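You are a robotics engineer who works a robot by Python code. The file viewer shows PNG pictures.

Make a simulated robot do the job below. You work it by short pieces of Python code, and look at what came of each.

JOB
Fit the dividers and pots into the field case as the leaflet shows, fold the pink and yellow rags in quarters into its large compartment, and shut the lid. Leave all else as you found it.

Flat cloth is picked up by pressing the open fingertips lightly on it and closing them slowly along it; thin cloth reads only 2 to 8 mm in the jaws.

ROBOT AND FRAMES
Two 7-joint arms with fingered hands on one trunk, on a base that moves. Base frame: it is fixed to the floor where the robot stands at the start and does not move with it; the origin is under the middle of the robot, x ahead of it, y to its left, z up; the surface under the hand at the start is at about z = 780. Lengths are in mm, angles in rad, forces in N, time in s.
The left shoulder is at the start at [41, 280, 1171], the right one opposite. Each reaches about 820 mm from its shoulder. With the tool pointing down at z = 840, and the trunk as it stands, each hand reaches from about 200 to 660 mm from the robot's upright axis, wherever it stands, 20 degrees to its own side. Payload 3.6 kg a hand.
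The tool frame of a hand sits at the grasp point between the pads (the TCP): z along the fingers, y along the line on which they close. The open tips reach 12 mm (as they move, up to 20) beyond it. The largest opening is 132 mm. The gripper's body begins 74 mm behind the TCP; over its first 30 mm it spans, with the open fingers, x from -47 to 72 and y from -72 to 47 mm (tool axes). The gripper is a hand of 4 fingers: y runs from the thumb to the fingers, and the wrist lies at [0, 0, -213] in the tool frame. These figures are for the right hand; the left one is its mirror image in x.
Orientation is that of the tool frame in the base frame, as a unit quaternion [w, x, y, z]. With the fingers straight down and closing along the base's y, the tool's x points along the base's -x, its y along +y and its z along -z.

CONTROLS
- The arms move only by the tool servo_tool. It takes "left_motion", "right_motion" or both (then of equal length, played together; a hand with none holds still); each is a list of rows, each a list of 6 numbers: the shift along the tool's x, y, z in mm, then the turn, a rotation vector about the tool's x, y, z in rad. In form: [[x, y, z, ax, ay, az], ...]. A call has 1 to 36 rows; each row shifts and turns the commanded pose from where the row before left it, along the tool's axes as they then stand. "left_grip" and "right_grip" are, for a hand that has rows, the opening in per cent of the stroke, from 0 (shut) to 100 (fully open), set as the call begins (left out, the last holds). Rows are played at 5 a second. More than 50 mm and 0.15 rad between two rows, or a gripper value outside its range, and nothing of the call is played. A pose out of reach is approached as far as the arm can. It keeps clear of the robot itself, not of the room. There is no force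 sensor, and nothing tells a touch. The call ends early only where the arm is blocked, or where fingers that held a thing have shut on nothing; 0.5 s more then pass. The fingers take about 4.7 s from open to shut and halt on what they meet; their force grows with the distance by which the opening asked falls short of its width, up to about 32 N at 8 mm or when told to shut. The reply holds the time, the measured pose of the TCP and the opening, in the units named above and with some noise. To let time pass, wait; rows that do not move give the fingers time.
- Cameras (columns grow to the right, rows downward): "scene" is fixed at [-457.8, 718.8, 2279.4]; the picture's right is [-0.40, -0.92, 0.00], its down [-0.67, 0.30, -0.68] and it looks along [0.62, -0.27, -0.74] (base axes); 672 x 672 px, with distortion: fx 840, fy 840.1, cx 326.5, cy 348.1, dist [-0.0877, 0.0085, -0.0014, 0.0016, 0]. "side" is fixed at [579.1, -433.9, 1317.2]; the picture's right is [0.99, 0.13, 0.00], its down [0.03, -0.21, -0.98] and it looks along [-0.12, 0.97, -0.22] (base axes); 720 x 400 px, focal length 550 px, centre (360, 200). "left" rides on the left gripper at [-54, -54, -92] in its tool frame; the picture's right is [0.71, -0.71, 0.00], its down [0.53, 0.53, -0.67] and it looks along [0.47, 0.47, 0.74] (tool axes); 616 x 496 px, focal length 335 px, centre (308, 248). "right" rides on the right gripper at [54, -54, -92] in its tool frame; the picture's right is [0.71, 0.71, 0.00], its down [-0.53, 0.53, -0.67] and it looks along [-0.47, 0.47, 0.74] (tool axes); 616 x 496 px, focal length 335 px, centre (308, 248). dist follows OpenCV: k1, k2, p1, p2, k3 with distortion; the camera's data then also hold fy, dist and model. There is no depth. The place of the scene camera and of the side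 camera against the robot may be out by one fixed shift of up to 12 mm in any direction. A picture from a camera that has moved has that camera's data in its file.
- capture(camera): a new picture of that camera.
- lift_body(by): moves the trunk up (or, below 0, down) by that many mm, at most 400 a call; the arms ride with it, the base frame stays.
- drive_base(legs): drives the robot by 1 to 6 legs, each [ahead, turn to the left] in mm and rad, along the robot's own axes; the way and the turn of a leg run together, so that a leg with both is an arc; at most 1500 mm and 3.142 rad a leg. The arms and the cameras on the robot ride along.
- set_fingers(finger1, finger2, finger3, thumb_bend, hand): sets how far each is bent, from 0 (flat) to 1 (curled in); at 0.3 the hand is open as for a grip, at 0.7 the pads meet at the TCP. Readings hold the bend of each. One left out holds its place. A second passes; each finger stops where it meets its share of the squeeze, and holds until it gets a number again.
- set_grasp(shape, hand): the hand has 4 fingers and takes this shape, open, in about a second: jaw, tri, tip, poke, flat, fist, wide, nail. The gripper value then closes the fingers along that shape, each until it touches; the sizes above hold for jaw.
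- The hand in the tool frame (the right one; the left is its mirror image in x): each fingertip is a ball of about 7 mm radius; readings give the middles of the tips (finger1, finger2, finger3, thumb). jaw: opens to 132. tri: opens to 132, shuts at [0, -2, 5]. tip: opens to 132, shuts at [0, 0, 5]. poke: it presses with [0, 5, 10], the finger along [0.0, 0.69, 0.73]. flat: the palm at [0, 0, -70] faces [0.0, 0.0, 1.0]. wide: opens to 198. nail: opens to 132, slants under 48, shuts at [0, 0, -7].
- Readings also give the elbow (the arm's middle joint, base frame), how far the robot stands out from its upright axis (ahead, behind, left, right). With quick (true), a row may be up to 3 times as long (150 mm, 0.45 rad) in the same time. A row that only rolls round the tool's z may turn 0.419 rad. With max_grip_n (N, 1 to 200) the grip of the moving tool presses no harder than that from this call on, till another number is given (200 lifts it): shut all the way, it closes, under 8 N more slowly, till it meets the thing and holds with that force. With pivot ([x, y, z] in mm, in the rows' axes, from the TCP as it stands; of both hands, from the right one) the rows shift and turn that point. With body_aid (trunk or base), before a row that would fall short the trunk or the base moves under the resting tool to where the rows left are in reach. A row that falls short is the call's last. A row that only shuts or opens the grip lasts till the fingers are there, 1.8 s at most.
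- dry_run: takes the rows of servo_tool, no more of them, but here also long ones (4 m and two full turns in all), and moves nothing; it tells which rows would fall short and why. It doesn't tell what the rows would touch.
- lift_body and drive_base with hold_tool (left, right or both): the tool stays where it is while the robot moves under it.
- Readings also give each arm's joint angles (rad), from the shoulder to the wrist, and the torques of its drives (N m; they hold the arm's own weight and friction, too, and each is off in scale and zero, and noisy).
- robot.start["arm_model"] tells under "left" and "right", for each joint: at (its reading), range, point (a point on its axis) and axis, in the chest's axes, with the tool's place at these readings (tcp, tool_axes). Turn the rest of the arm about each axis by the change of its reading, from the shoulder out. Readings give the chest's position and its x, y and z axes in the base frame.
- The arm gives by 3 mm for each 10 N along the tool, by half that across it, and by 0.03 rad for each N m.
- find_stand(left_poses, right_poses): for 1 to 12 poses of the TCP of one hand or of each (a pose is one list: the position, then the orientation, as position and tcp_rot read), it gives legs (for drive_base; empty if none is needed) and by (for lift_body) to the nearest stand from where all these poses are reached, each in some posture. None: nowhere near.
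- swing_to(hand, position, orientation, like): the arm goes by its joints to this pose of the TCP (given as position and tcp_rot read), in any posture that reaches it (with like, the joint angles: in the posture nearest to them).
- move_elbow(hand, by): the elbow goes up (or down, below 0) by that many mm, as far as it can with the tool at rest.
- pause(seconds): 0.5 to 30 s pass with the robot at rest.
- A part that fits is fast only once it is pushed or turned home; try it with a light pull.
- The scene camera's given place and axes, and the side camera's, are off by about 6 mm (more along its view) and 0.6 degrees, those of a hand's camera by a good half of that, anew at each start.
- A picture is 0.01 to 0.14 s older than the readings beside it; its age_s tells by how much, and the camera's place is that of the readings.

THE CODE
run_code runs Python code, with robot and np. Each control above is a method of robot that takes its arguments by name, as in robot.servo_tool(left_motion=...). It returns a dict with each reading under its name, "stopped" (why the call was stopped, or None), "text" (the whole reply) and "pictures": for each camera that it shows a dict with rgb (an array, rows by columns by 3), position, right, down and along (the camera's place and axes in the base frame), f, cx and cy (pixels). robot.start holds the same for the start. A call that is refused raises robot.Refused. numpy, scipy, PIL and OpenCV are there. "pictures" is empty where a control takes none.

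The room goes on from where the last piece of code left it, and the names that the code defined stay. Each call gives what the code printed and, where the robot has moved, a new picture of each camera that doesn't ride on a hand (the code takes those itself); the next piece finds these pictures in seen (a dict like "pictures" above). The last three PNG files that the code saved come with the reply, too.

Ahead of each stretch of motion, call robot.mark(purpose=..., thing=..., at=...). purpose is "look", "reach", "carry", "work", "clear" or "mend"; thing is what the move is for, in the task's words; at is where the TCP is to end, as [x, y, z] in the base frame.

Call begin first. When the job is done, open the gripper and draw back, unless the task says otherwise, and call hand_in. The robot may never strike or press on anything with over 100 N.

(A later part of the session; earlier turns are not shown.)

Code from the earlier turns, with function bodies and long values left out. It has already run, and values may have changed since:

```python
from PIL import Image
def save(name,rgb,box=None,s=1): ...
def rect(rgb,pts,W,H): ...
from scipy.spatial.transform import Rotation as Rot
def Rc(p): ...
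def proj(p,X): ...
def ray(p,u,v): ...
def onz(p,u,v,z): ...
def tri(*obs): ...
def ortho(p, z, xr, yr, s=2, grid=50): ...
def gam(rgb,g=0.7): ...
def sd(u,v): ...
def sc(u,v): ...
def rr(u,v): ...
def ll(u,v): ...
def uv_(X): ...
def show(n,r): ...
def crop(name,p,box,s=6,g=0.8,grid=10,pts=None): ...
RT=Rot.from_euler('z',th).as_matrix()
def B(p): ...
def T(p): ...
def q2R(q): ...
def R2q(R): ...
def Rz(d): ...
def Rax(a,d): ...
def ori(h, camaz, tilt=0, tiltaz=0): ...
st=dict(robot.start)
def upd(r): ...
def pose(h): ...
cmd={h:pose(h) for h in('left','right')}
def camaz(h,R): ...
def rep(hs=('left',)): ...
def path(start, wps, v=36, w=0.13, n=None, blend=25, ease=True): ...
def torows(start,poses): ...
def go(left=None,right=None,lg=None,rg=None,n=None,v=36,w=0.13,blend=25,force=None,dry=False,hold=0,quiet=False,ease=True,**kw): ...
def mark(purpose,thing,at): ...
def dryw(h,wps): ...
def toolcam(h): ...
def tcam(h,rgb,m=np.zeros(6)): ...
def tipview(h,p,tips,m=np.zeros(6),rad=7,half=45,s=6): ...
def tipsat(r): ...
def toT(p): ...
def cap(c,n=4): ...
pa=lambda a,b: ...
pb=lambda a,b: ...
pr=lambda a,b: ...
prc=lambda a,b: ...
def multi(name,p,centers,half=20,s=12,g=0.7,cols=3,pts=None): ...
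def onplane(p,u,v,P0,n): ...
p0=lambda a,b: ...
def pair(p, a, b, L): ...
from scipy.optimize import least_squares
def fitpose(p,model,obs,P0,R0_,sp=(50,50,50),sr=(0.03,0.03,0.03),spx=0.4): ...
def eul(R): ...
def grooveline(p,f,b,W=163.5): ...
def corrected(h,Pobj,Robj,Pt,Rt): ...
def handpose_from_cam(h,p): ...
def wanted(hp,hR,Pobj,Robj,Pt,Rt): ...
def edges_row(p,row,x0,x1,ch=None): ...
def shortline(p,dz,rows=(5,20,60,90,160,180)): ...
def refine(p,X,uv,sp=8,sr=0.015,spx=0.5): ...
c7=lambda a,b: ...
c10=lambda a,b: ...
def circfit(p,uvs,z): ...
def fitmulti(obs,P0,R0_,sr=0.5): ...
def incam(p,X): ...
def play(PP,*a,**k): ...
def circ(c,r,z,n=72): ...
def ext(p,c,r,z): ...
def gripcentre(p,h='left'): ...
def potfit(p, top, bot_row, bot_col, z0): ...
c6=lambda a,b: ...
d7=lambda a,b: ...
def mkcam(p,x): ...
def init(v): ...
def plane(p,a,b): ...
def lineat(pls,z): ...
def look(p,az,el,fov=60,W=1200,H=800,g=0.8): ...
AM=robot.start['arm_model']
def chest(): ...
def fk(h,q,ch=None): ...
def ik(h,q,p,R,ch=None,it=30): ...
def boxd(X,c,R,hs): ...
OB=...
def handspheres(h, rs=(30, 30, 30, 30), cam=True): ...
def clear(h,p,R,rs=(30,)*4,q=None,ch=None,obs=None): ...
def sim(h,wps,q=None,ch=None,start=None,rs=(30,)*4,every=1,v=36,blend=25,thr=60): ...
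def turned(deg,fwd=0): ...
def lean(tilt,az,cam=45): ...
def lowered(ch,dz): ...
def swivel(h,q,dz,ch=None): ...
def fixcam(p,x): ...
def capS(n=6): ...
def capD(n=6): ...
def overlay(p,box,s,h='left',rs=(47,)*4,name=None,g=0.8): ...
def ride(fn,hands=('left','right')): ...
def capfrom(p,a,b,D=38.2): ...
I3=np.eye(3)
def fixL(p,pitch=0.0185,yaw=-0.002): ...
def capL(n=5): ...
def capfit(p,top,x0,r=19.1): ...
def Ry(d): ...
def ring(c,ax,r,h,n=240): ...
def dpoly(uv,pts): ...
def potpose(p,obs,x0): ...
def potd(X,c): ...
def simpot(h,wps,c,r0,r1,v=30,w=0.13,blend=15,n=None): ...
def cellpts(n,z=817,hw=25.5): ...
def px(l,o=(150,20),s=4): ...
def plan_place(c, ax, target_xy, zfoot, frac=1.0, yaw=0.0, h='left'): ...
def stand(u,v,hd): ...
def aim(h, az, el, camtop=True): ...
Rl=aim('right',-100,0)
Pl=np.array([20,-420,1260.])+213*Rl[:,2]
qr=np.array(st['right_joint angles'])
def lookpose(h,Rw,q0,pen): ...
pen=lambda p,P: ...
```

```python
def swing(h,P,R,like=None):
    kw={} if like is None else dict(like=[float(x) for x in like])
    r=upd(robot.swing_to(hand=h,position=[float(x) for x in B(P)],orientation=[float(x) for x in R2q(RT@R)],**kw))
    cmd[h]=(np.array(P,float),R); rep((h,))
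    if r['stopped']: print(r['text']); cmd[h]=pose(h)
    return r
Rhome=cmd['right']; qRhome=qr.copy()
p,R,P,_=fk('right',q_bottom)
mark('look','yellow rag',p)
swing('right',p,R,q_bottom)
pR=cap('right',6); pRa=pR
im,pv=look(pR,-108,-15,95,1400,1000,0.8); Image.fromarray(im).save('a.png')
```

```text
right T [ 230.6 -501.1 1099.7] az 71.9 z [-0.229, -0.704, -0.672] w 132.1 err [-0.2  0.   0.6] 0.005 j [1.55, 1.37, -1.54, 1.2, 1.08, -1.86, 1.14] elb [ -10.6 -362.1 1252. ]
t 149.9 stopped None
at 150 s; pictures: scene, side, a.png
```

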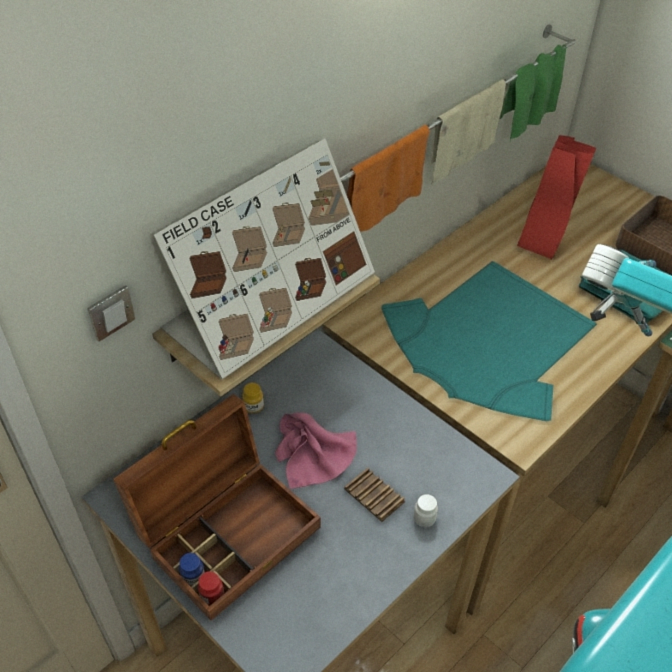

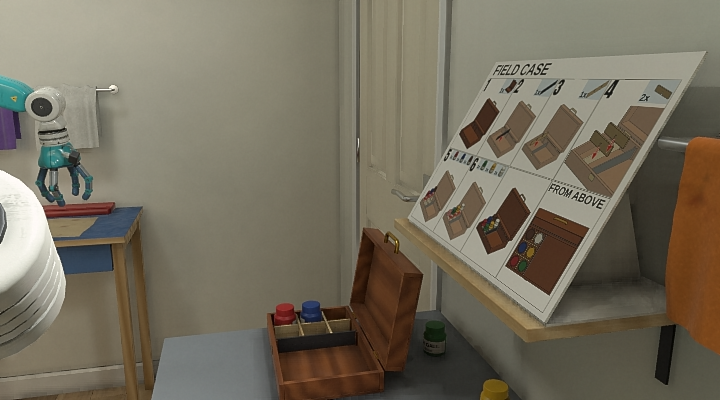

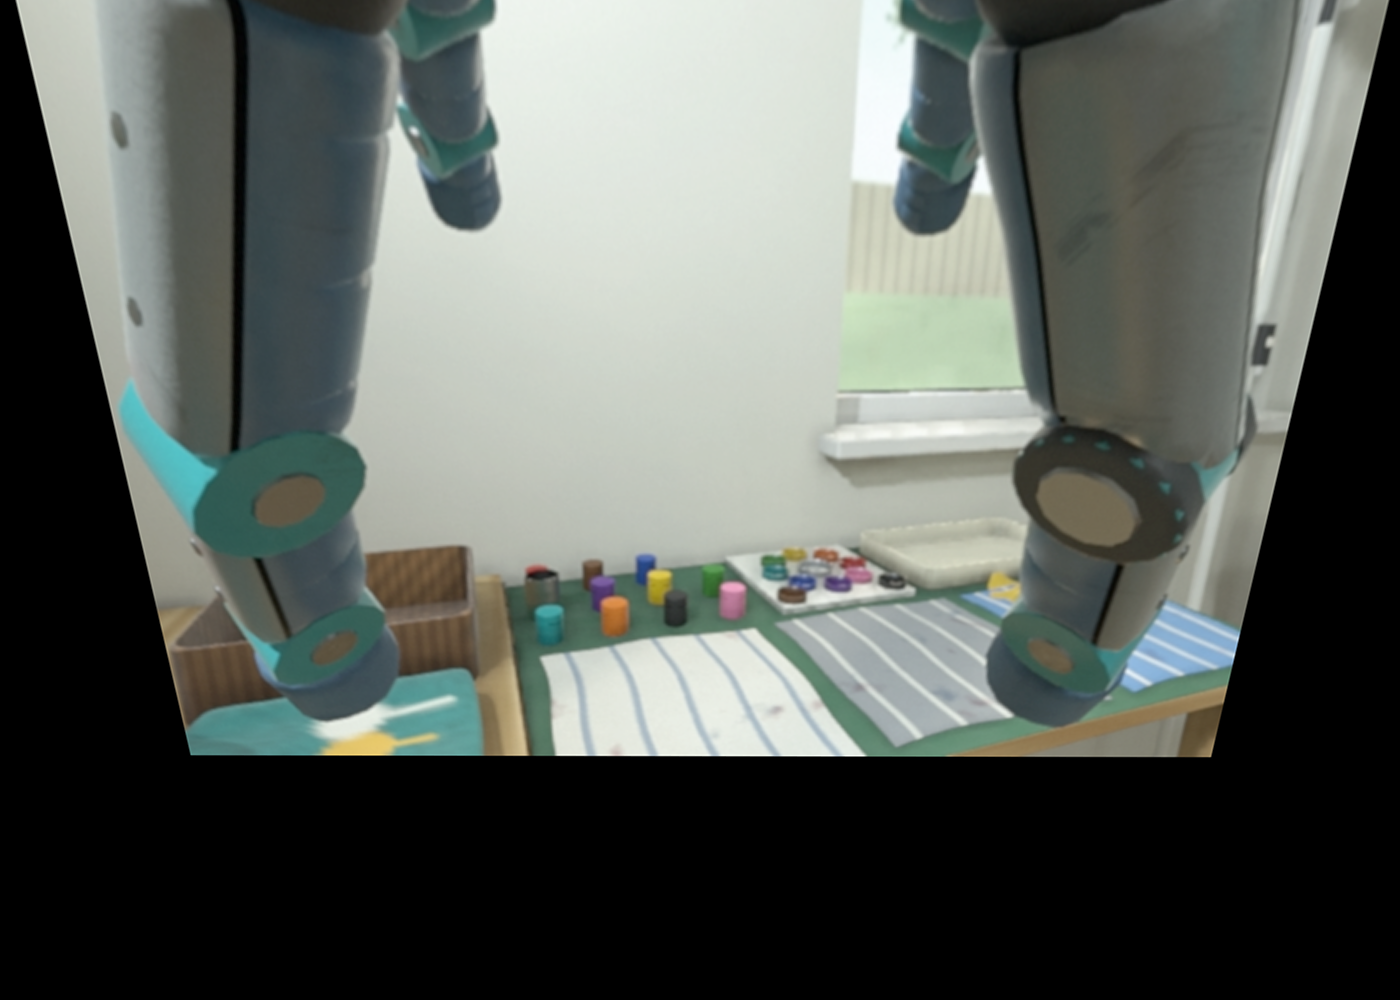

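```python
print('yellow thing',onz(pv,1003,588,790),'table front',onz(pv,1000,745,780),onz(pv,1225,690,780),onz(pv,505,590,780))
mark('reach','brown pot',(722,476,833))
ride(lambda: robot.drive_base(legs=[[240,0],[0,np.radians(-35.8)]]))
b=st['robot x, y, heading']; print(T(np.r_[b[:2],0]),np.degrees(b[2])-20); rep(('left','right'))
pR=cap('right',6); pRb=pR
im,pv2=look(pR,-143,-15,95,1400,1000,0.8); Image.fromarray(im).save('a.png')
pL=capL(); save('l.png',gam(pL['rgb'],0.8),None,2)
```

```text
yellow thing [-324.6 -981.3  790. ] table front [-100.7 -738.8  780. ] [-359.7 -740.2  780. ] [  269.6 -1192.5   780. ]
base [-46.6, 178.6, -0.273] stopped None t 154.0
[ 17.3 183.8   0. ] -35.641747807071475
left T [ 571.8  521.8 1050.4] az -89.7 z [0.133, 0.053, -0.99] w 61.4 err [-1.3 -0.7  1.1] 0.006 j [0.86, 2.37, -1.13, 2.06, -1.19, 1.15, -1.74] elb [ 294.5  636.6 1344.1]
right T [   3.9 -627.6 1099.4] az 35.7 z [-0.601, -0.435, -0.671] w 132.1 err [-0.1  0.1  0.6] 0.005 j [1.54, 1.37, -1.53, 1.2, 1.08, -1.86, 1.14] elb [-108.  -372.5 1251.1]
t 154.0 stopped None
at 154 s; pictures: scene, side, a.png, l.png
```

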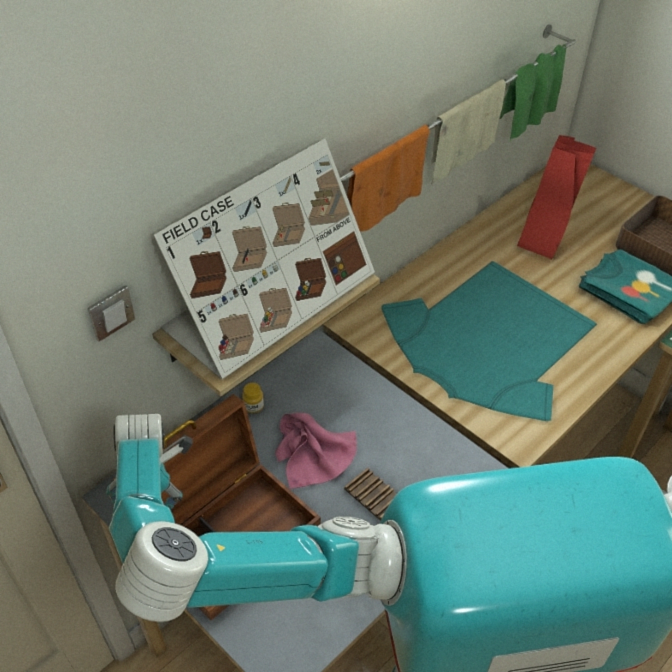

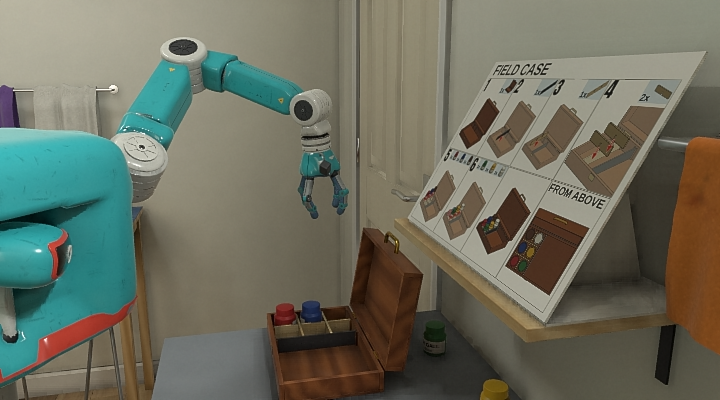

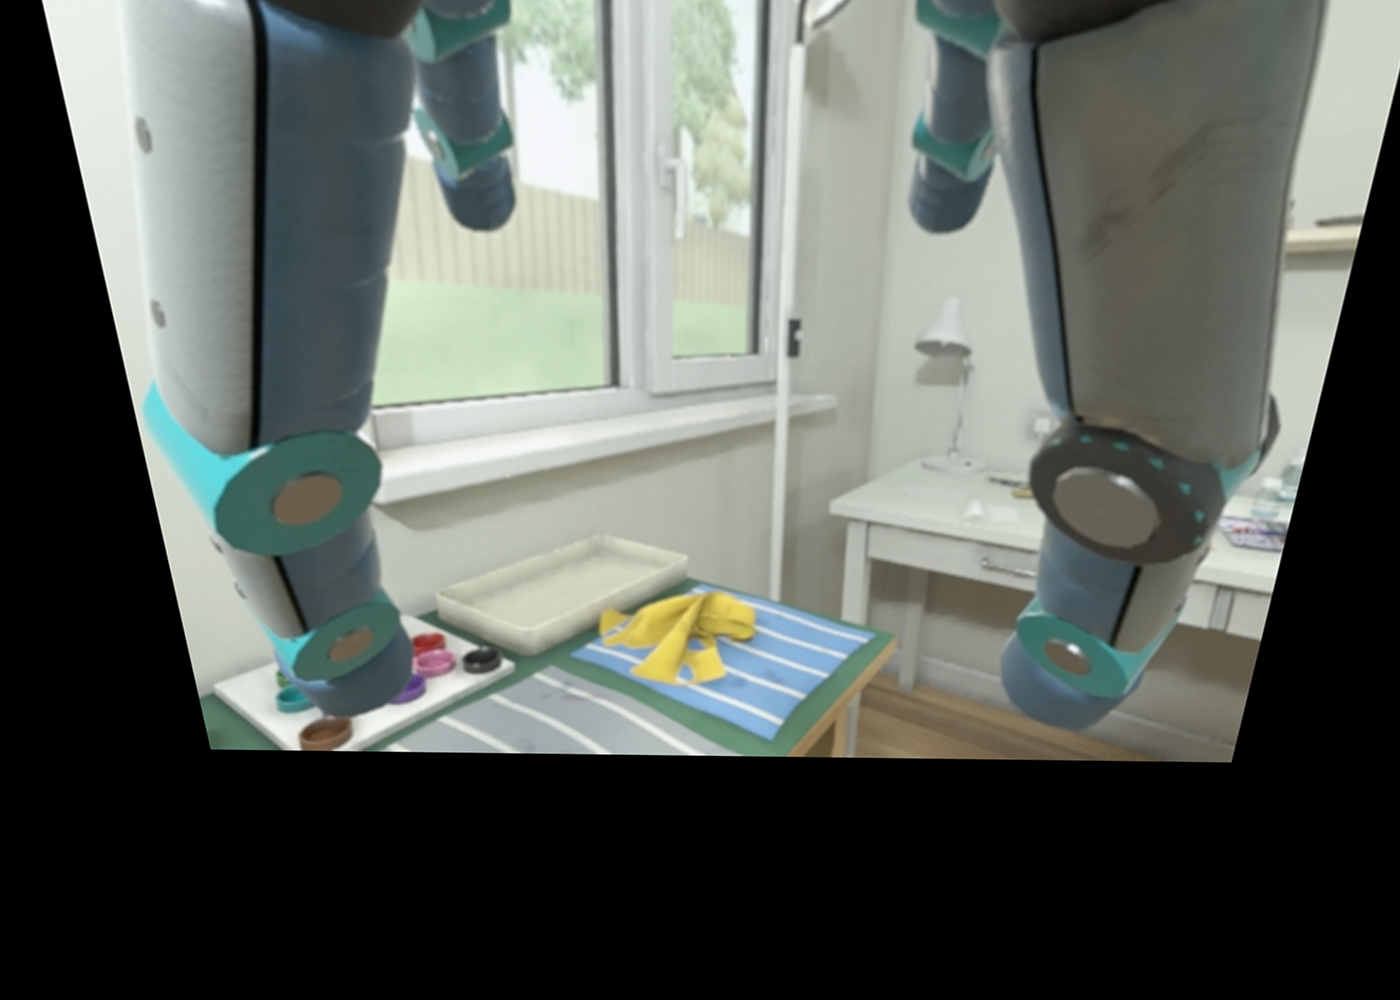

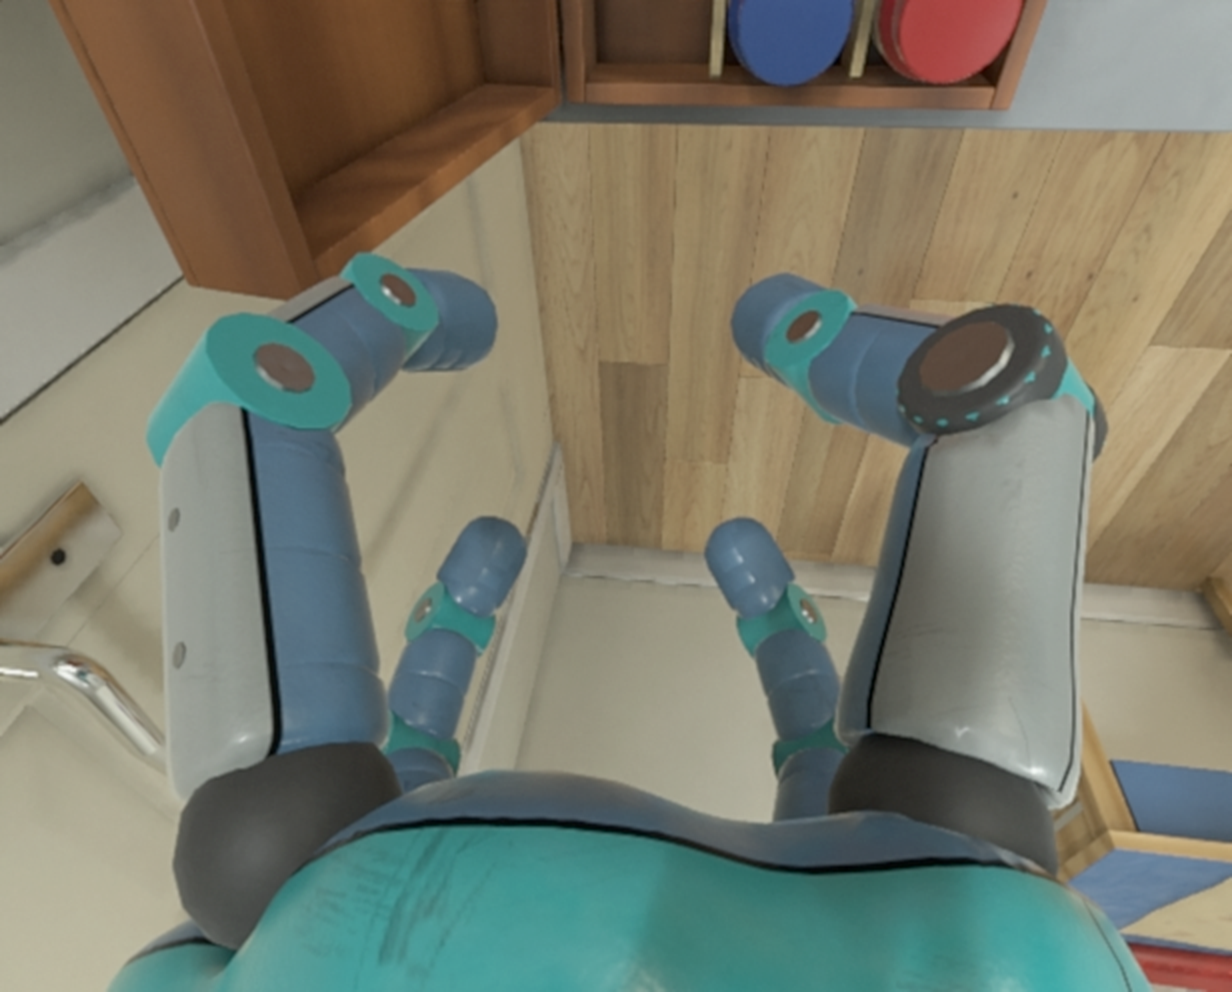

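```python
print('yellow rag',onz(pv2,680,640,790), 'tri',tri((pv,1003,588),(pv2,625,625)))
pL=capL(6)
K=np.array([[621.7,521.2,821.5],[444,518,821.5],[689.5,523,994],[656.5,522.5,999],[624.5,521.5,823],[479,485.8,843.5],[534.2,487,843.5]])
uv=proj(pL,K); print(uv.round(1))
crop('a.png',pL,(60,0,320,180),5,0.6,pts=uv); crop('b.png',pL,(320,0,560,100),5,0.6,pts=np.vstack([uv,proj(pL,circ((479,485.8),19,843.5,24)),proj(pL,circ((534.2,487),19,843.5,24))]))
pD=capD(); overlay(pD,(240,60,420,240),6,rs=(36,)*4,name='c.png')
```

```text
yellow rag [-372. -940.  790.] tri (array([ -467.7, -1118.4,   716.3]), [4.5, 4.5])
[[287.7  56.3]
 [506.7  59.2]
 [ 98.7 149.6]
 [154.3 157.6]
 [284.2  57. ]
 [481.8  15.1]
 [400.6  15.5]]
at 154 s; pictures: a.png, b.png, c.png
```

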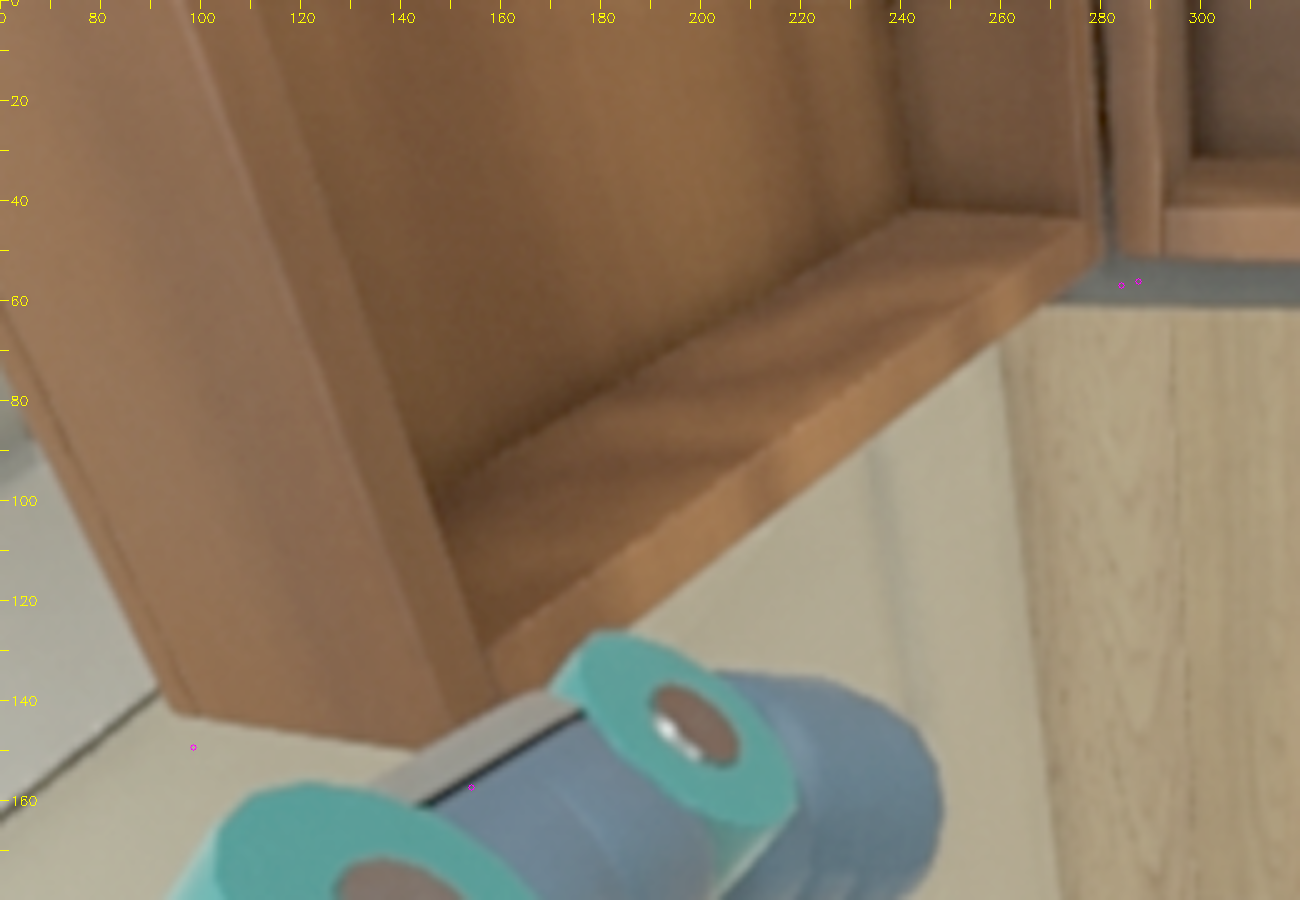

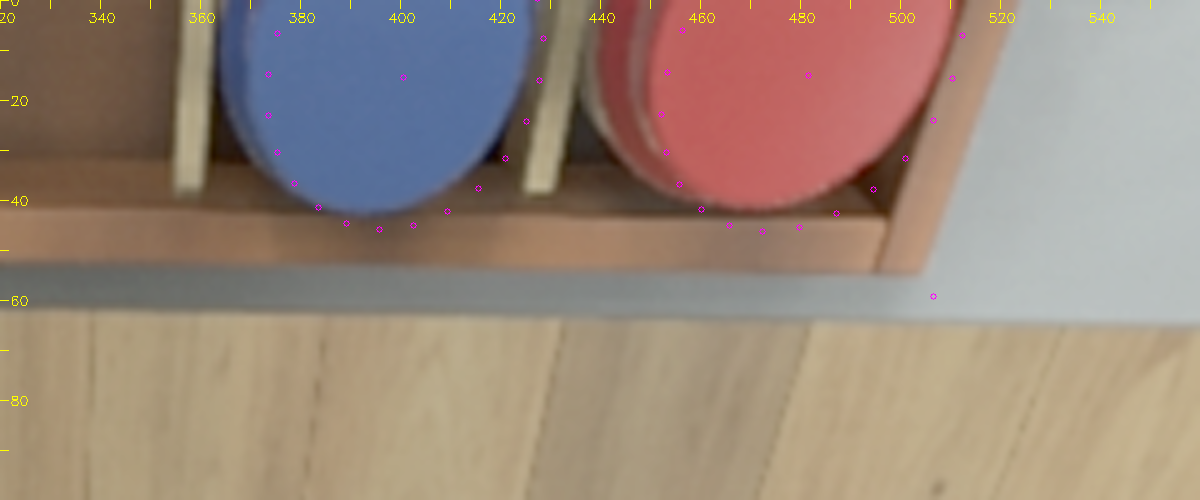

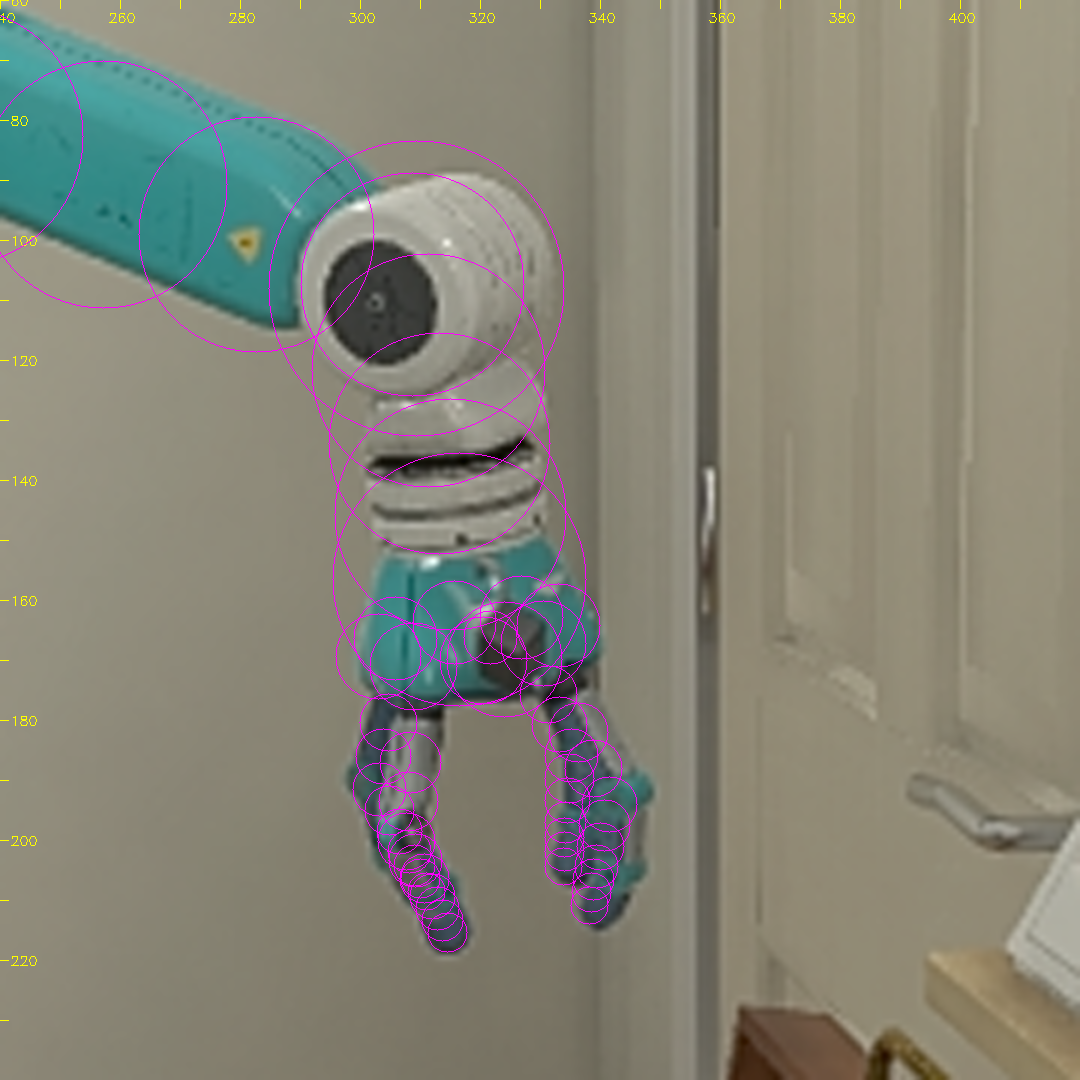

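```python
Rb=ori('left',-90,9,180)
wpB=[((650,495,1058),ori('left',-90,7,0)),((752,476,1048),ori('left',-90,0,0)),((750,475,950),ori('left',-90,4,180)),((735,474,885),Rb)]
q=sim('left',wpB,rs=(36,)*4,every=1,thr=25,blend=18)
go(left=wpB,blend=18)
pL=capL(6)
pts=np.vstack([proj(pL,circ((721,476),19,835.5,24)),proj(pL,circ((721,476),23,779,24))])
crop('a.png',pL,(130,0,500,330),3,0.5,pts=pts)
```

```text
0 [ 590.  517. 1051.] elb [ 313.  637. 1335.] q [0.86, 2.3, -1.1, 1.99, -1.18, 1.18, -1.75] e0.000 {}
1 [ 622.  505. 1055.] elb [ 344.  634. 1317.] q [0.85, 2.18, -1.03, 1.85, -1.2, 1.25, -1.76] e0.000 {}
2 [ 656.  494. 1057.] elb [ 376.  628. 1295.] q [0.86, 2.05, -0.97, 1.7, -1.23, 1.34, -1.77] e0.000 {}
3 [ 690.  487. 1054.] elb [ 414.  613. 1264.] q [0.88, 1.89, -0.9, 1.5, -1.3, 1.48, -1.81] e0.000 {}
4 [ 725.  481. 1051.] elb [ 450.  587. 1234.] q [0.95, 1.71, -0.87, 1.27, -1.4, 1.63, -1.88] e0.000 {}
5 [ 750.  476. 1039.] elb [ 476.  558. 1215.] q [1.03, 1.57, -0.88, 1.06, -1.49, 1.7, -1.96] e0.000 {}
6 [ 751.  476. 1005.] elb [ 480.  556. 1202.] q [0.97, 1.53, -0.89, 1.04, -1.48, 1.65, -1.97] e0.000 {}
7 [750. 475. 970.] elb [ 483.  552. 1187.] q [0.92, 1.5, -0.91, 1.02, -1.47, 1.6, -1.99] e0.000 {'lid': (16, 'hand33')}
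8 [747. 475. 936.] elb [ 486.  548. 1172.] q [0.88, 1.45, -0.93, 0.99, -1.46, 1.56, -2.0] e0.000 {'lid': (15, 'hand33')}
9 [739. 474. 902.] elb [ 489.  542. 1156.] q [0.84, 1.41, -0.94, 0.95, -1.45, 1.54, -2.02] e0.000 {'lid': (12, 'hand48')}
10 [735. 474. 885.] elb [ 491.  538. 1147.] q [0.82, 1.38, -0.95, 0.92, -1.45, 1.53, -2.03] e0.000 {'lid': (13, 'hand48')}
left T [734.8 474.3 885.8] az -89.9 z [-0.149, 0.003, -0.989] w 61.4 err [-0.2  0.3  0.8] 0.008 j [0.81, 1.39, -0.93, 0.94, -1.45, 1.53, -2.02] elb [ 488.8  541.5 1148. ]
t 156.7 stopped None
at 157 s; pictures: scene, side, a.png
```

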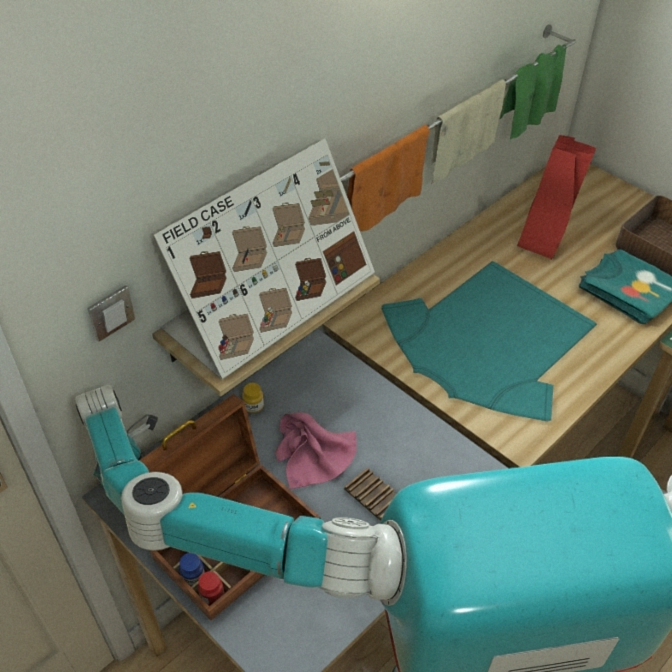

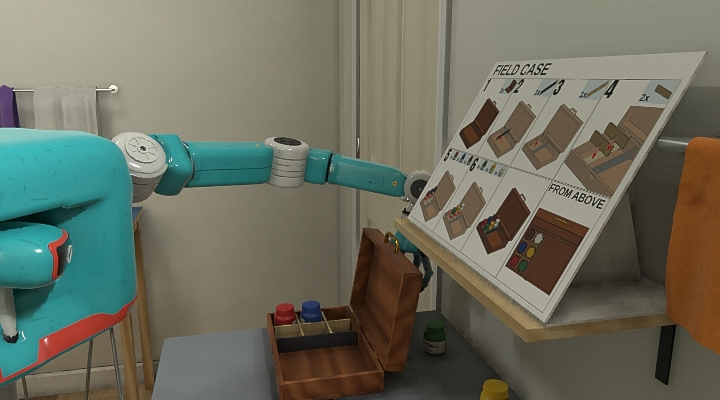

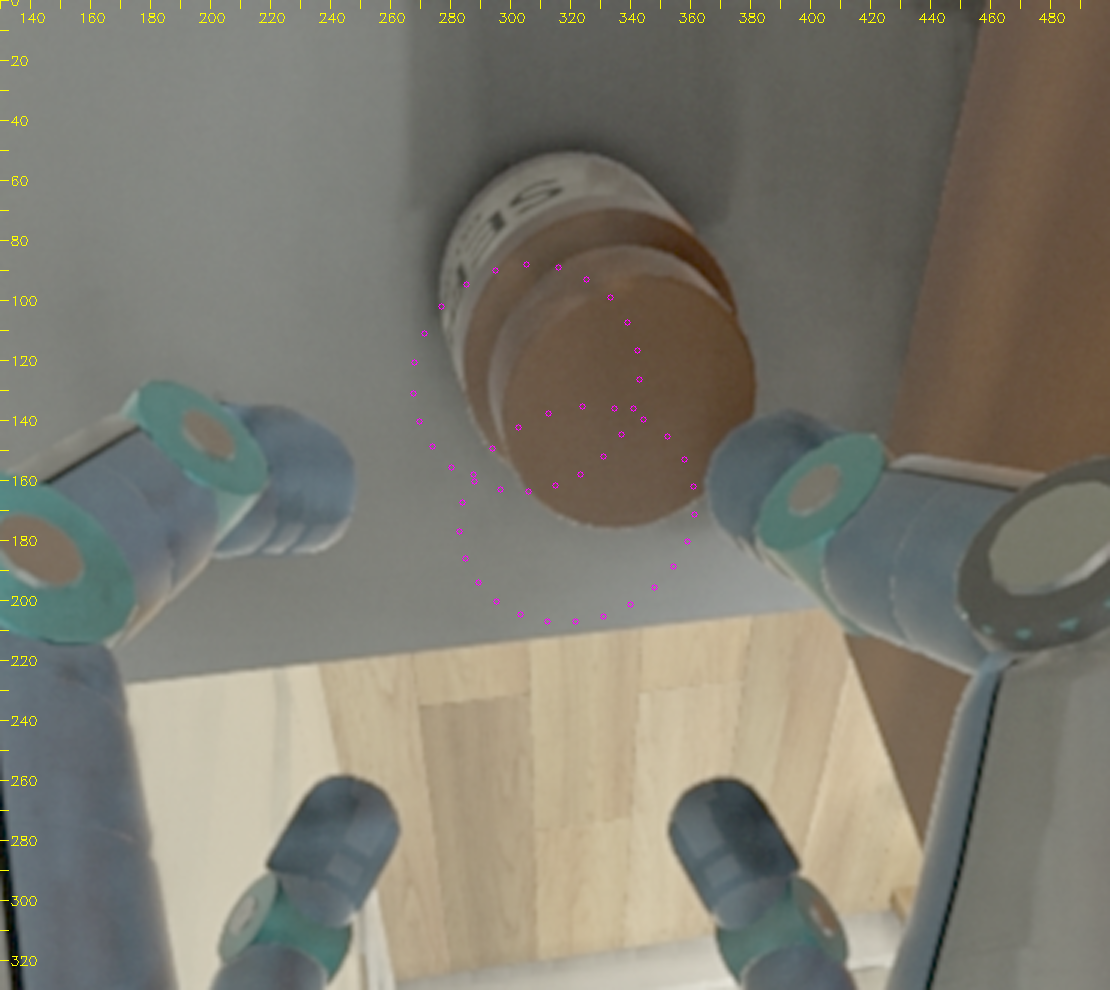

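```python
c,res=capfit(pL,[297.3,381.7,91.5,175.7],[715,460,836]); print(c,res); cb=c.copy()
print('foot',least_squares(lambda x:ext(pL,x,23,779)[[0,2]]-[276.3,50.3],[715,460]).x)
print('lid bottom edge',onz(pL,455,3,817),onz(pL,425,145,817),onz(pL,411,213,817))
OB['bpot']=(np.array([c[0],c[1],807.3]),I3,np.array([16,16,28.3]))
for tilt in (9,11,13):
    Rb=ori('left',-90,tilt,180); Pb=np.array([c[0],c[1],c[2]-8.5])-5*Rb[:,2]
    q,e=ik('left',st['left_joint angles'],Pb,Rb); print(tilt,Pb,{k:x for k,x in clear('left',Pb,Rb,(35,)*4,q).items() if x[0]<40})
    S=handspheres('left',(35,)*4); X=Pb+S[:,:3]@Rb.T; cB,RB,hs=OB['lid']; d=boxd(X,cB,RB,hs)-S[:,3]; print('  fingers',d[:36].min().round(1),'body',d[36:].round().tolist())
    _,_,P,_=fk('left',q); t=np.linspace(0,1,12)[:,None]; Xf=P[5]+(P[3]-P[5])*t; print('  fore',(boxd(Xf,cB,RB,hs)-40).min().round(),(boxd(Xf,*OB['handle'])-40).min().round())
```

```text
[713.8 458.  835.8] [-0.  0.  0. -0.]
foot [714.6 457.7]
lid bottom edge [663.9 412.  817. ] [662.2 473.5 817. ] [660.7 517.8 817. ]
9 [714.6 458.  832.2] {'lid': (1, 'hand48'), 'handle': (26, 'hand40'), 'table': (37, 'hand0'), 'gpot': (37, 'hand5'), 'bpot': (5, 'hand0')}
  fingers 3.4 body [4.0, 8.0, 9.0, 15.0, 24.0, 11.0, 34.0, 56.0, 65.0, 56.0, 33.0, 10.0, 1.0, 28.0, 38.0]
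  fore 24.0 27.0
11 [714.8 458.  832.2] {'lid': (5, 'hand48'), 'handle': (29, 'fore53'), 'table': (37, 'hand0'), 'gpot': (36, 'hand5'), 'bpot': (5, 'hand27')}
  fingers 4.8 body [8.0, 12.0, 15.0, 21.0, 29.0, 14.0, 37.0, 60.0, 69.0, 59.0, 36.0, 14.0, 5.0, 31.0, 42.0]
  fore 24.0 28.0
13 [715.  458.  832.2] {'lid': (6, 'hand33'), 'handle': (28, 'fore53'), 'wall': (38, 'hand40'), 'table': (36, 'hand0'), 'gpot': (36, 'hand6'), 'bpot': (5, 'hand0')}
  fingers 6.1 body [12.0, 17.0, 21.0, 27.0, 34.0, 18.0, 41.0, 63.0, 72.0, 62.0, 39.0, 17.0, 8.0, 35.0, 46.0]
  fore 24.0 28.0
at 157 s; pictures: none, as the robot has not moved
```

```python
Rb=ori('left',-90,12,180); Pb=np.array([715.6,457.7,831.6])
wp=[((723,459,866),Rb),(Pb,Rb)]
simpot('left',wp,cb,(36.5,)*4,35,v=22,blend=6)
go(left=wp,lg=43,v=22,blend=6)
pL=capL(5); pp,R=pose('left'); tips=pp+np.array(st['left_fingertips'])@R.T; print(tips.round(1), tips.mean(0))
pts=np.vstack([proj(pL,circ(cb[:2],19.1,cb[2],36)),proj(pL,tips)])
crop('a.png',pL,(170,100,470,400),3,0.55,pts=pts)
```

```text
0 [730. 468. 878.] pot 33.1 0 {'lid': (11, 'hand48')} j6 1.54
1 [722. 459. 862.] pot 18.9 0 {'lid': (7, 'hand33'), 'bpot': (17, 'hand0')} j6 1.54
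2 [718. 458. 842.] pot 7.8 27 {'lid': (7, 'hand33'), 'bpot': (5, 'hand27')} j6 1.50
3 [716. 458. 832.] pot 5.8 9 {'lid': (6, 'hand33'), 'bpot': (4, 'hand18')} j6 1.48
left T [715.2 458.6 832.4] az -90.1 z [-0.208, 0.007, -0.978] w 56.2 err [-0.4  0.9  0.8] 0.007 j [0.76, 1.31, -0.96, 0.94, -1.45, 1.48, -1.99] elb [ 490.7  532.4 1122.1]
t 157.9 stopped None
[[738.9 433.8 822.3]
 [738.9 483.  821.7]
 [690.4 483.  833. ]
 [689.8 433.6 832.7]] [714.5 458.4 827.4]
at 158 s; pictures: scene, side, a.png
```

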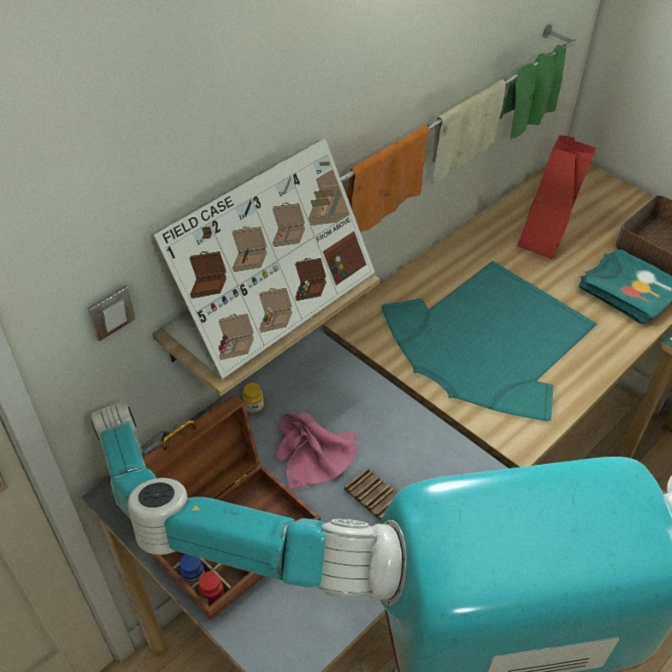

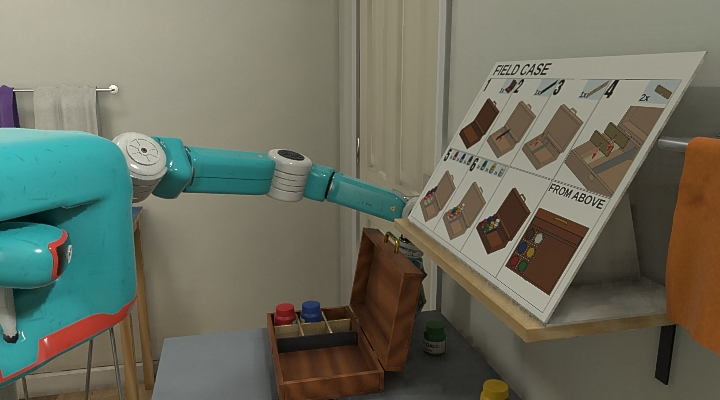

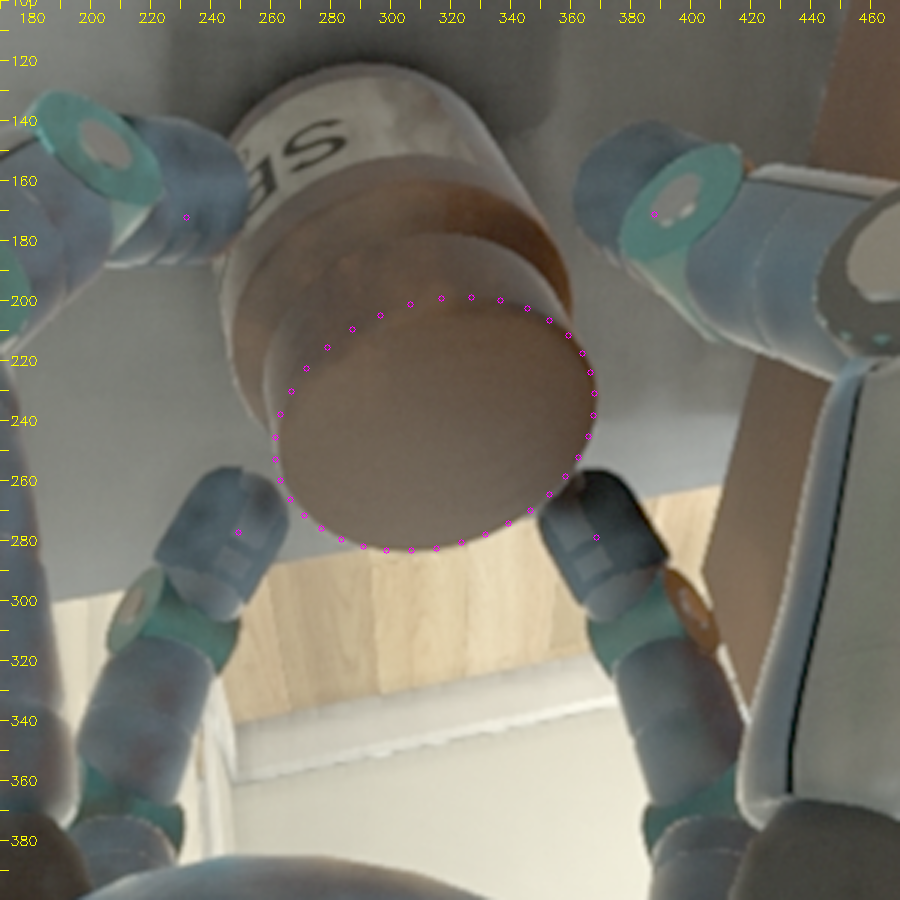

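```python
go(left=[cmd['left']],lg=0,force=18,n=1,hold=2)
print(st['left_bend'],st['left_fingertips'])
mark('carry','brown pot',(589,487,840))
wp=[((726,459,862),Rb),((750,464,960),ori('left',-88,6,180)),((752,470,1082),ori('left',-86,0,180)),((572,486,1078),ori('left',-82,4,180)),((578,486,960),ori('left',-80,7,180)),((586,486,893),ori('left',-80,9,180))]
q=sim('left',wp,rs=(26,)*4,every=1,thr=25,blend=18)
```

```text
left T [716.1 458.5 834. ] az -90.0 z [-0.204, 0.005, -0.979] w 35.7 err [0.5 0.8 2.4] 0.006 j [0.76, 1.31, -0.96, 0.94, -1.45, 1.48, -1.99] elb [ 491.1  533.3 1123. ]
t 160.0 stopped None
[0.6, 0.6, 0.61, 0.59] [[-24.4, -0.5, 5.4], [-0.7, 24.3, 4.8], [23.1, 0.2, 4.0], [-0.2, -22.9, 5.6]]
0 [721. 458. 848.] elb [ 493.  528. 1126.] q [0.79, 1.31, -0.95, 0.91, -1.45, 1.52, -2.01] e0.000 {'lid': (10, 'hand48'), 'bpot': (2, 'hand0')}
1 [731. 460. 881.] elb [ 495.  530. 1142.] q [0.84, 1.35, -0.95, 0.91, -1.46, 1.56, -2.01] e0.000 {'lid': (12, 'hand48')}
2 [739. 462. 914.] elb [ 493.  535. 1158.] q [0.88, 1.39, -0.93, 0.94, -1.46, 1.59, -1.98] e0.000 {'lid': (15, 'hand24')}
3 [747. 463. 947.] elb [ 492.  537. 1173.] q [0.93, 1.43, -0.92, 0.95, -1.48, 1.63, -1.97] e0.000 {'lid': (16, 'hand24')}
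4 [750. 465. 982.] elb [ 490.  542. 1188.] q [0.97, 1.47, -0.91, 0.98, -1.48, 1.66, -1.95] e0.000 {'lid': (24, 'hand23')}
5 [ 751.  467. 1016.] elb [ 486.  546. 1203.] q [1.02, 1.51, -0.9, 1.01, -1.49, 1.71, -1.92] e0.000 {}
6 [ 751.  468. 1051.] elb [ 483.  548. 1216.] q [1.08, 1.54, -0.88, 1.02, -1.51, 1.76, -1.91] e0.000 {}
7 [ 745.  470. 1079.] elb [ 476.  555. 1228.] q [1.11, 1.58, -0.87, 1.06, -1.51, 1.79, -1.88] e0.000 {}
8 [ 714.  473. 1081.] elb [ 454.  581. 1239.] q [1.03, 1.69, -0.84, 1.25, -1.41, 1.76, -1.78] e0.000 {}
9 [ 680.  476. 1080.] elb [ 428.  603. 1256.] q [0.94, 1.82, -0.83, 1.43, -1.3, 1.7, -1.7] e0.000 {}
10 [ 645.  480. 1080.] elb [ 400.  618. 1278.] q [0.88, 1.95, -0.85, 1.59, -1.2, 1.62, -1.65] e0.000 {}
11 [ 611.  483. 1079.] elb [ 372.  627. 1301.] q [0.84, 2.07, -0.88, 1.73, -1.11, 1.54, -1.62] e0.000 {}
12 [ 579.  485. 1075.] elb [ 346.  631. 1320.] q [0.83, 2.18, -0.93, 1.86, -1.05, 1.47, -1.6] e0.000 {}
13 [ 574.  486. 1048.] elb [ 348.  631. 1318.] q [0.81, 2.17, -0.99, 1.9, -1.06, 1.39, -1.59] e0.000 {}
14 [ 575.  486. 1013.] elb [ 360.  630. 1309.] q [0.77, 2.13, -1.04, 1.9, -1.1, 1.31, -1.57] e0.000 {}
15 [577. 486. 978.] elb [ 373.  628. 1297.] q [0.73, 2.08, -1.08, 1.89, -1.13, 1.25, -1.56] e0.000 {}
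16 [580. 486. 944.] elb [ 388.  626. 1281.] q [0.7, 2.01, -1.12, 1.87, -1.17, 1.19, -1.55] e0.000 {'lid': (19, 'hand6')}
17 [584. 486. 910.] elb [ 403.  623. 1262.] q [0.67, 1.93, -1.15, 1.82, -1.21, 1.15, -1.55] e0.000 {'lid': (9, 'hand6')}
18 [586. 486. 893.] elb [ 410.  621. 1251.] q [0.65, 1.89, -1.16, 1.79, -1.22, 1.13, -1.55] e0.000 {'lid': (4, 'hand6')}
at 160 s; pictures: scene, side
```

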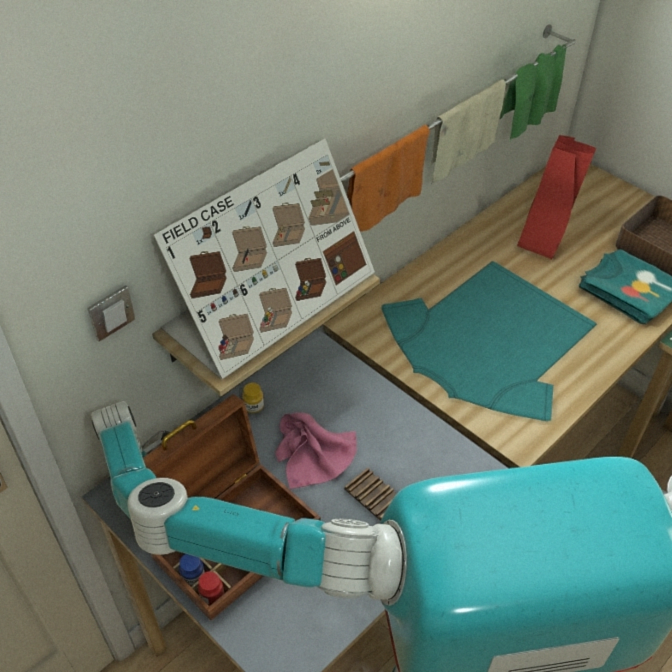

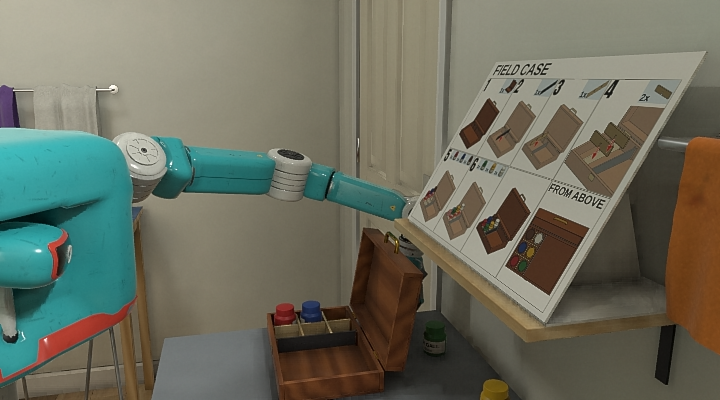

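```python
def setlid(ang=10,du=0.,dv=0.):
    Rl=Rz(1.1)@Rax([0,1,0],ang); o=np.array([630+du,232+dv,823.])
    def bx(lo,hi): lo=np.array(lo,float);hi=np.array(hi,float); return (o+Rl@((lo+hi)/2),Rl,(hi-lo)/2)
    OB.pop('lid',None)
    OB['lidP']=bx((29,0,0),(35.5,290,179)); OB['lidL']=bx((0,282,0),(35,290,179)); OB['lidR']=bx((0,0,0),(35,8,179)); OB['lidT']=bx((0,0,171),(35,290,179)); OB['lidB']=bx((0,0,0),(35,290,8))
print(Rax([0,1,0],10).round(2)); setlid()
_hs=handspheres
def handspheres(h,rs=(30,30,30,30),cam=True):
    S=_hs(h,rs,cam); s=-1 if h=='left' else 1; ex=[]
    for d,r in zip([(s,0),(0,1),(-s,0),(0,-1)],rs):
        d=np.array([d[0],d[1],0.]); ex+= [np.r_[d*(r+11)+[0,0,-3],7.5],np.r_[d*(53+0.5*(r-32))+[0,0,-27],7.5]]
    return np.vstack([S,ex])
for ca in (-85,-80,-75):
  for tilt in (5,9,12):
    R=ori('left',ca,tilt,180); P=np.array([590,487,841.])
    print(ca,tilt,[{k:x[0] for k,x in clear('left',P,R,(r_,)*4,None,obs=['lidL','lidP','lidT','lidB']).items()} for r_ in (26,33)])
```

```text
[[ 1.   0.   0.2]
 [ 0.   1.   0. ]
 [-0.2  0.   1. ]]
-85 5 [{'lidP': 24, 'lidL': -1, 'lidT': 14, 'lidB': 6}, {'lidP': 21, 'lidL': -1, 'lidT': 14, 'lidB': 3}]
-85 9 [{'lidP': 21, 'lidL': -3, 'lidT': 2, 'lidB': 5}, {'lidP': 19, 'lidL': -4, 'lidT': 2, 'lidB': 1}]
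-85 12 [{'lidP': 17, 'lidL': -5, 'lidT': -6, 'lidB': 4}, {'lidP': 17, 'lidL': -5, 'lidT': -6, 'lidB': -1}]
-80 5 [{'lidP': 21, 'lidL': 3, 'lidT': 14, 'lidB': 5}, {'lidP': 18, 'lidL': 3, 'lidT': 14, 'lidB': 3}]
-80 9 [{'lidP': 18, 'lidL': 1, 'lidT': 2, 'lidB': 3}, {'lidP': 16, 'lidL': 1, 'lidT': 2, 'lidB': 0}]
-80 12 [{'lidP': 17, 'lidL': -1, 'lidT': -6, 'lidB': 2}, {'lidP': 15, 'lidL': -1, 'lidT': -6, 'lidB': -2}]
-75 5 [{'lidP': 19, 'lidL': 7, 'lidT': 14, 'lidB': 4}, {'lidP': 16, 'lidL': 7, 'lidT': 14, 'lidB': 2}]
-75 9 [{'lidP': 16, 'lidL': 4, 'lidT': 2, 'lidB': 2}, {'lidP': 14, 'lidL': 4, 'lidT': 2, 'lidB': 0}]
-75 12 [{'lidP': 14, 'lidL': -1, 'lidT': -6, 'lidB': 1}, {'lidP': 12, 'lidL': -1, 'lidT': -6, 'lidB': -2}]
at 160 s; pictures: none, as the robot has not moved
```

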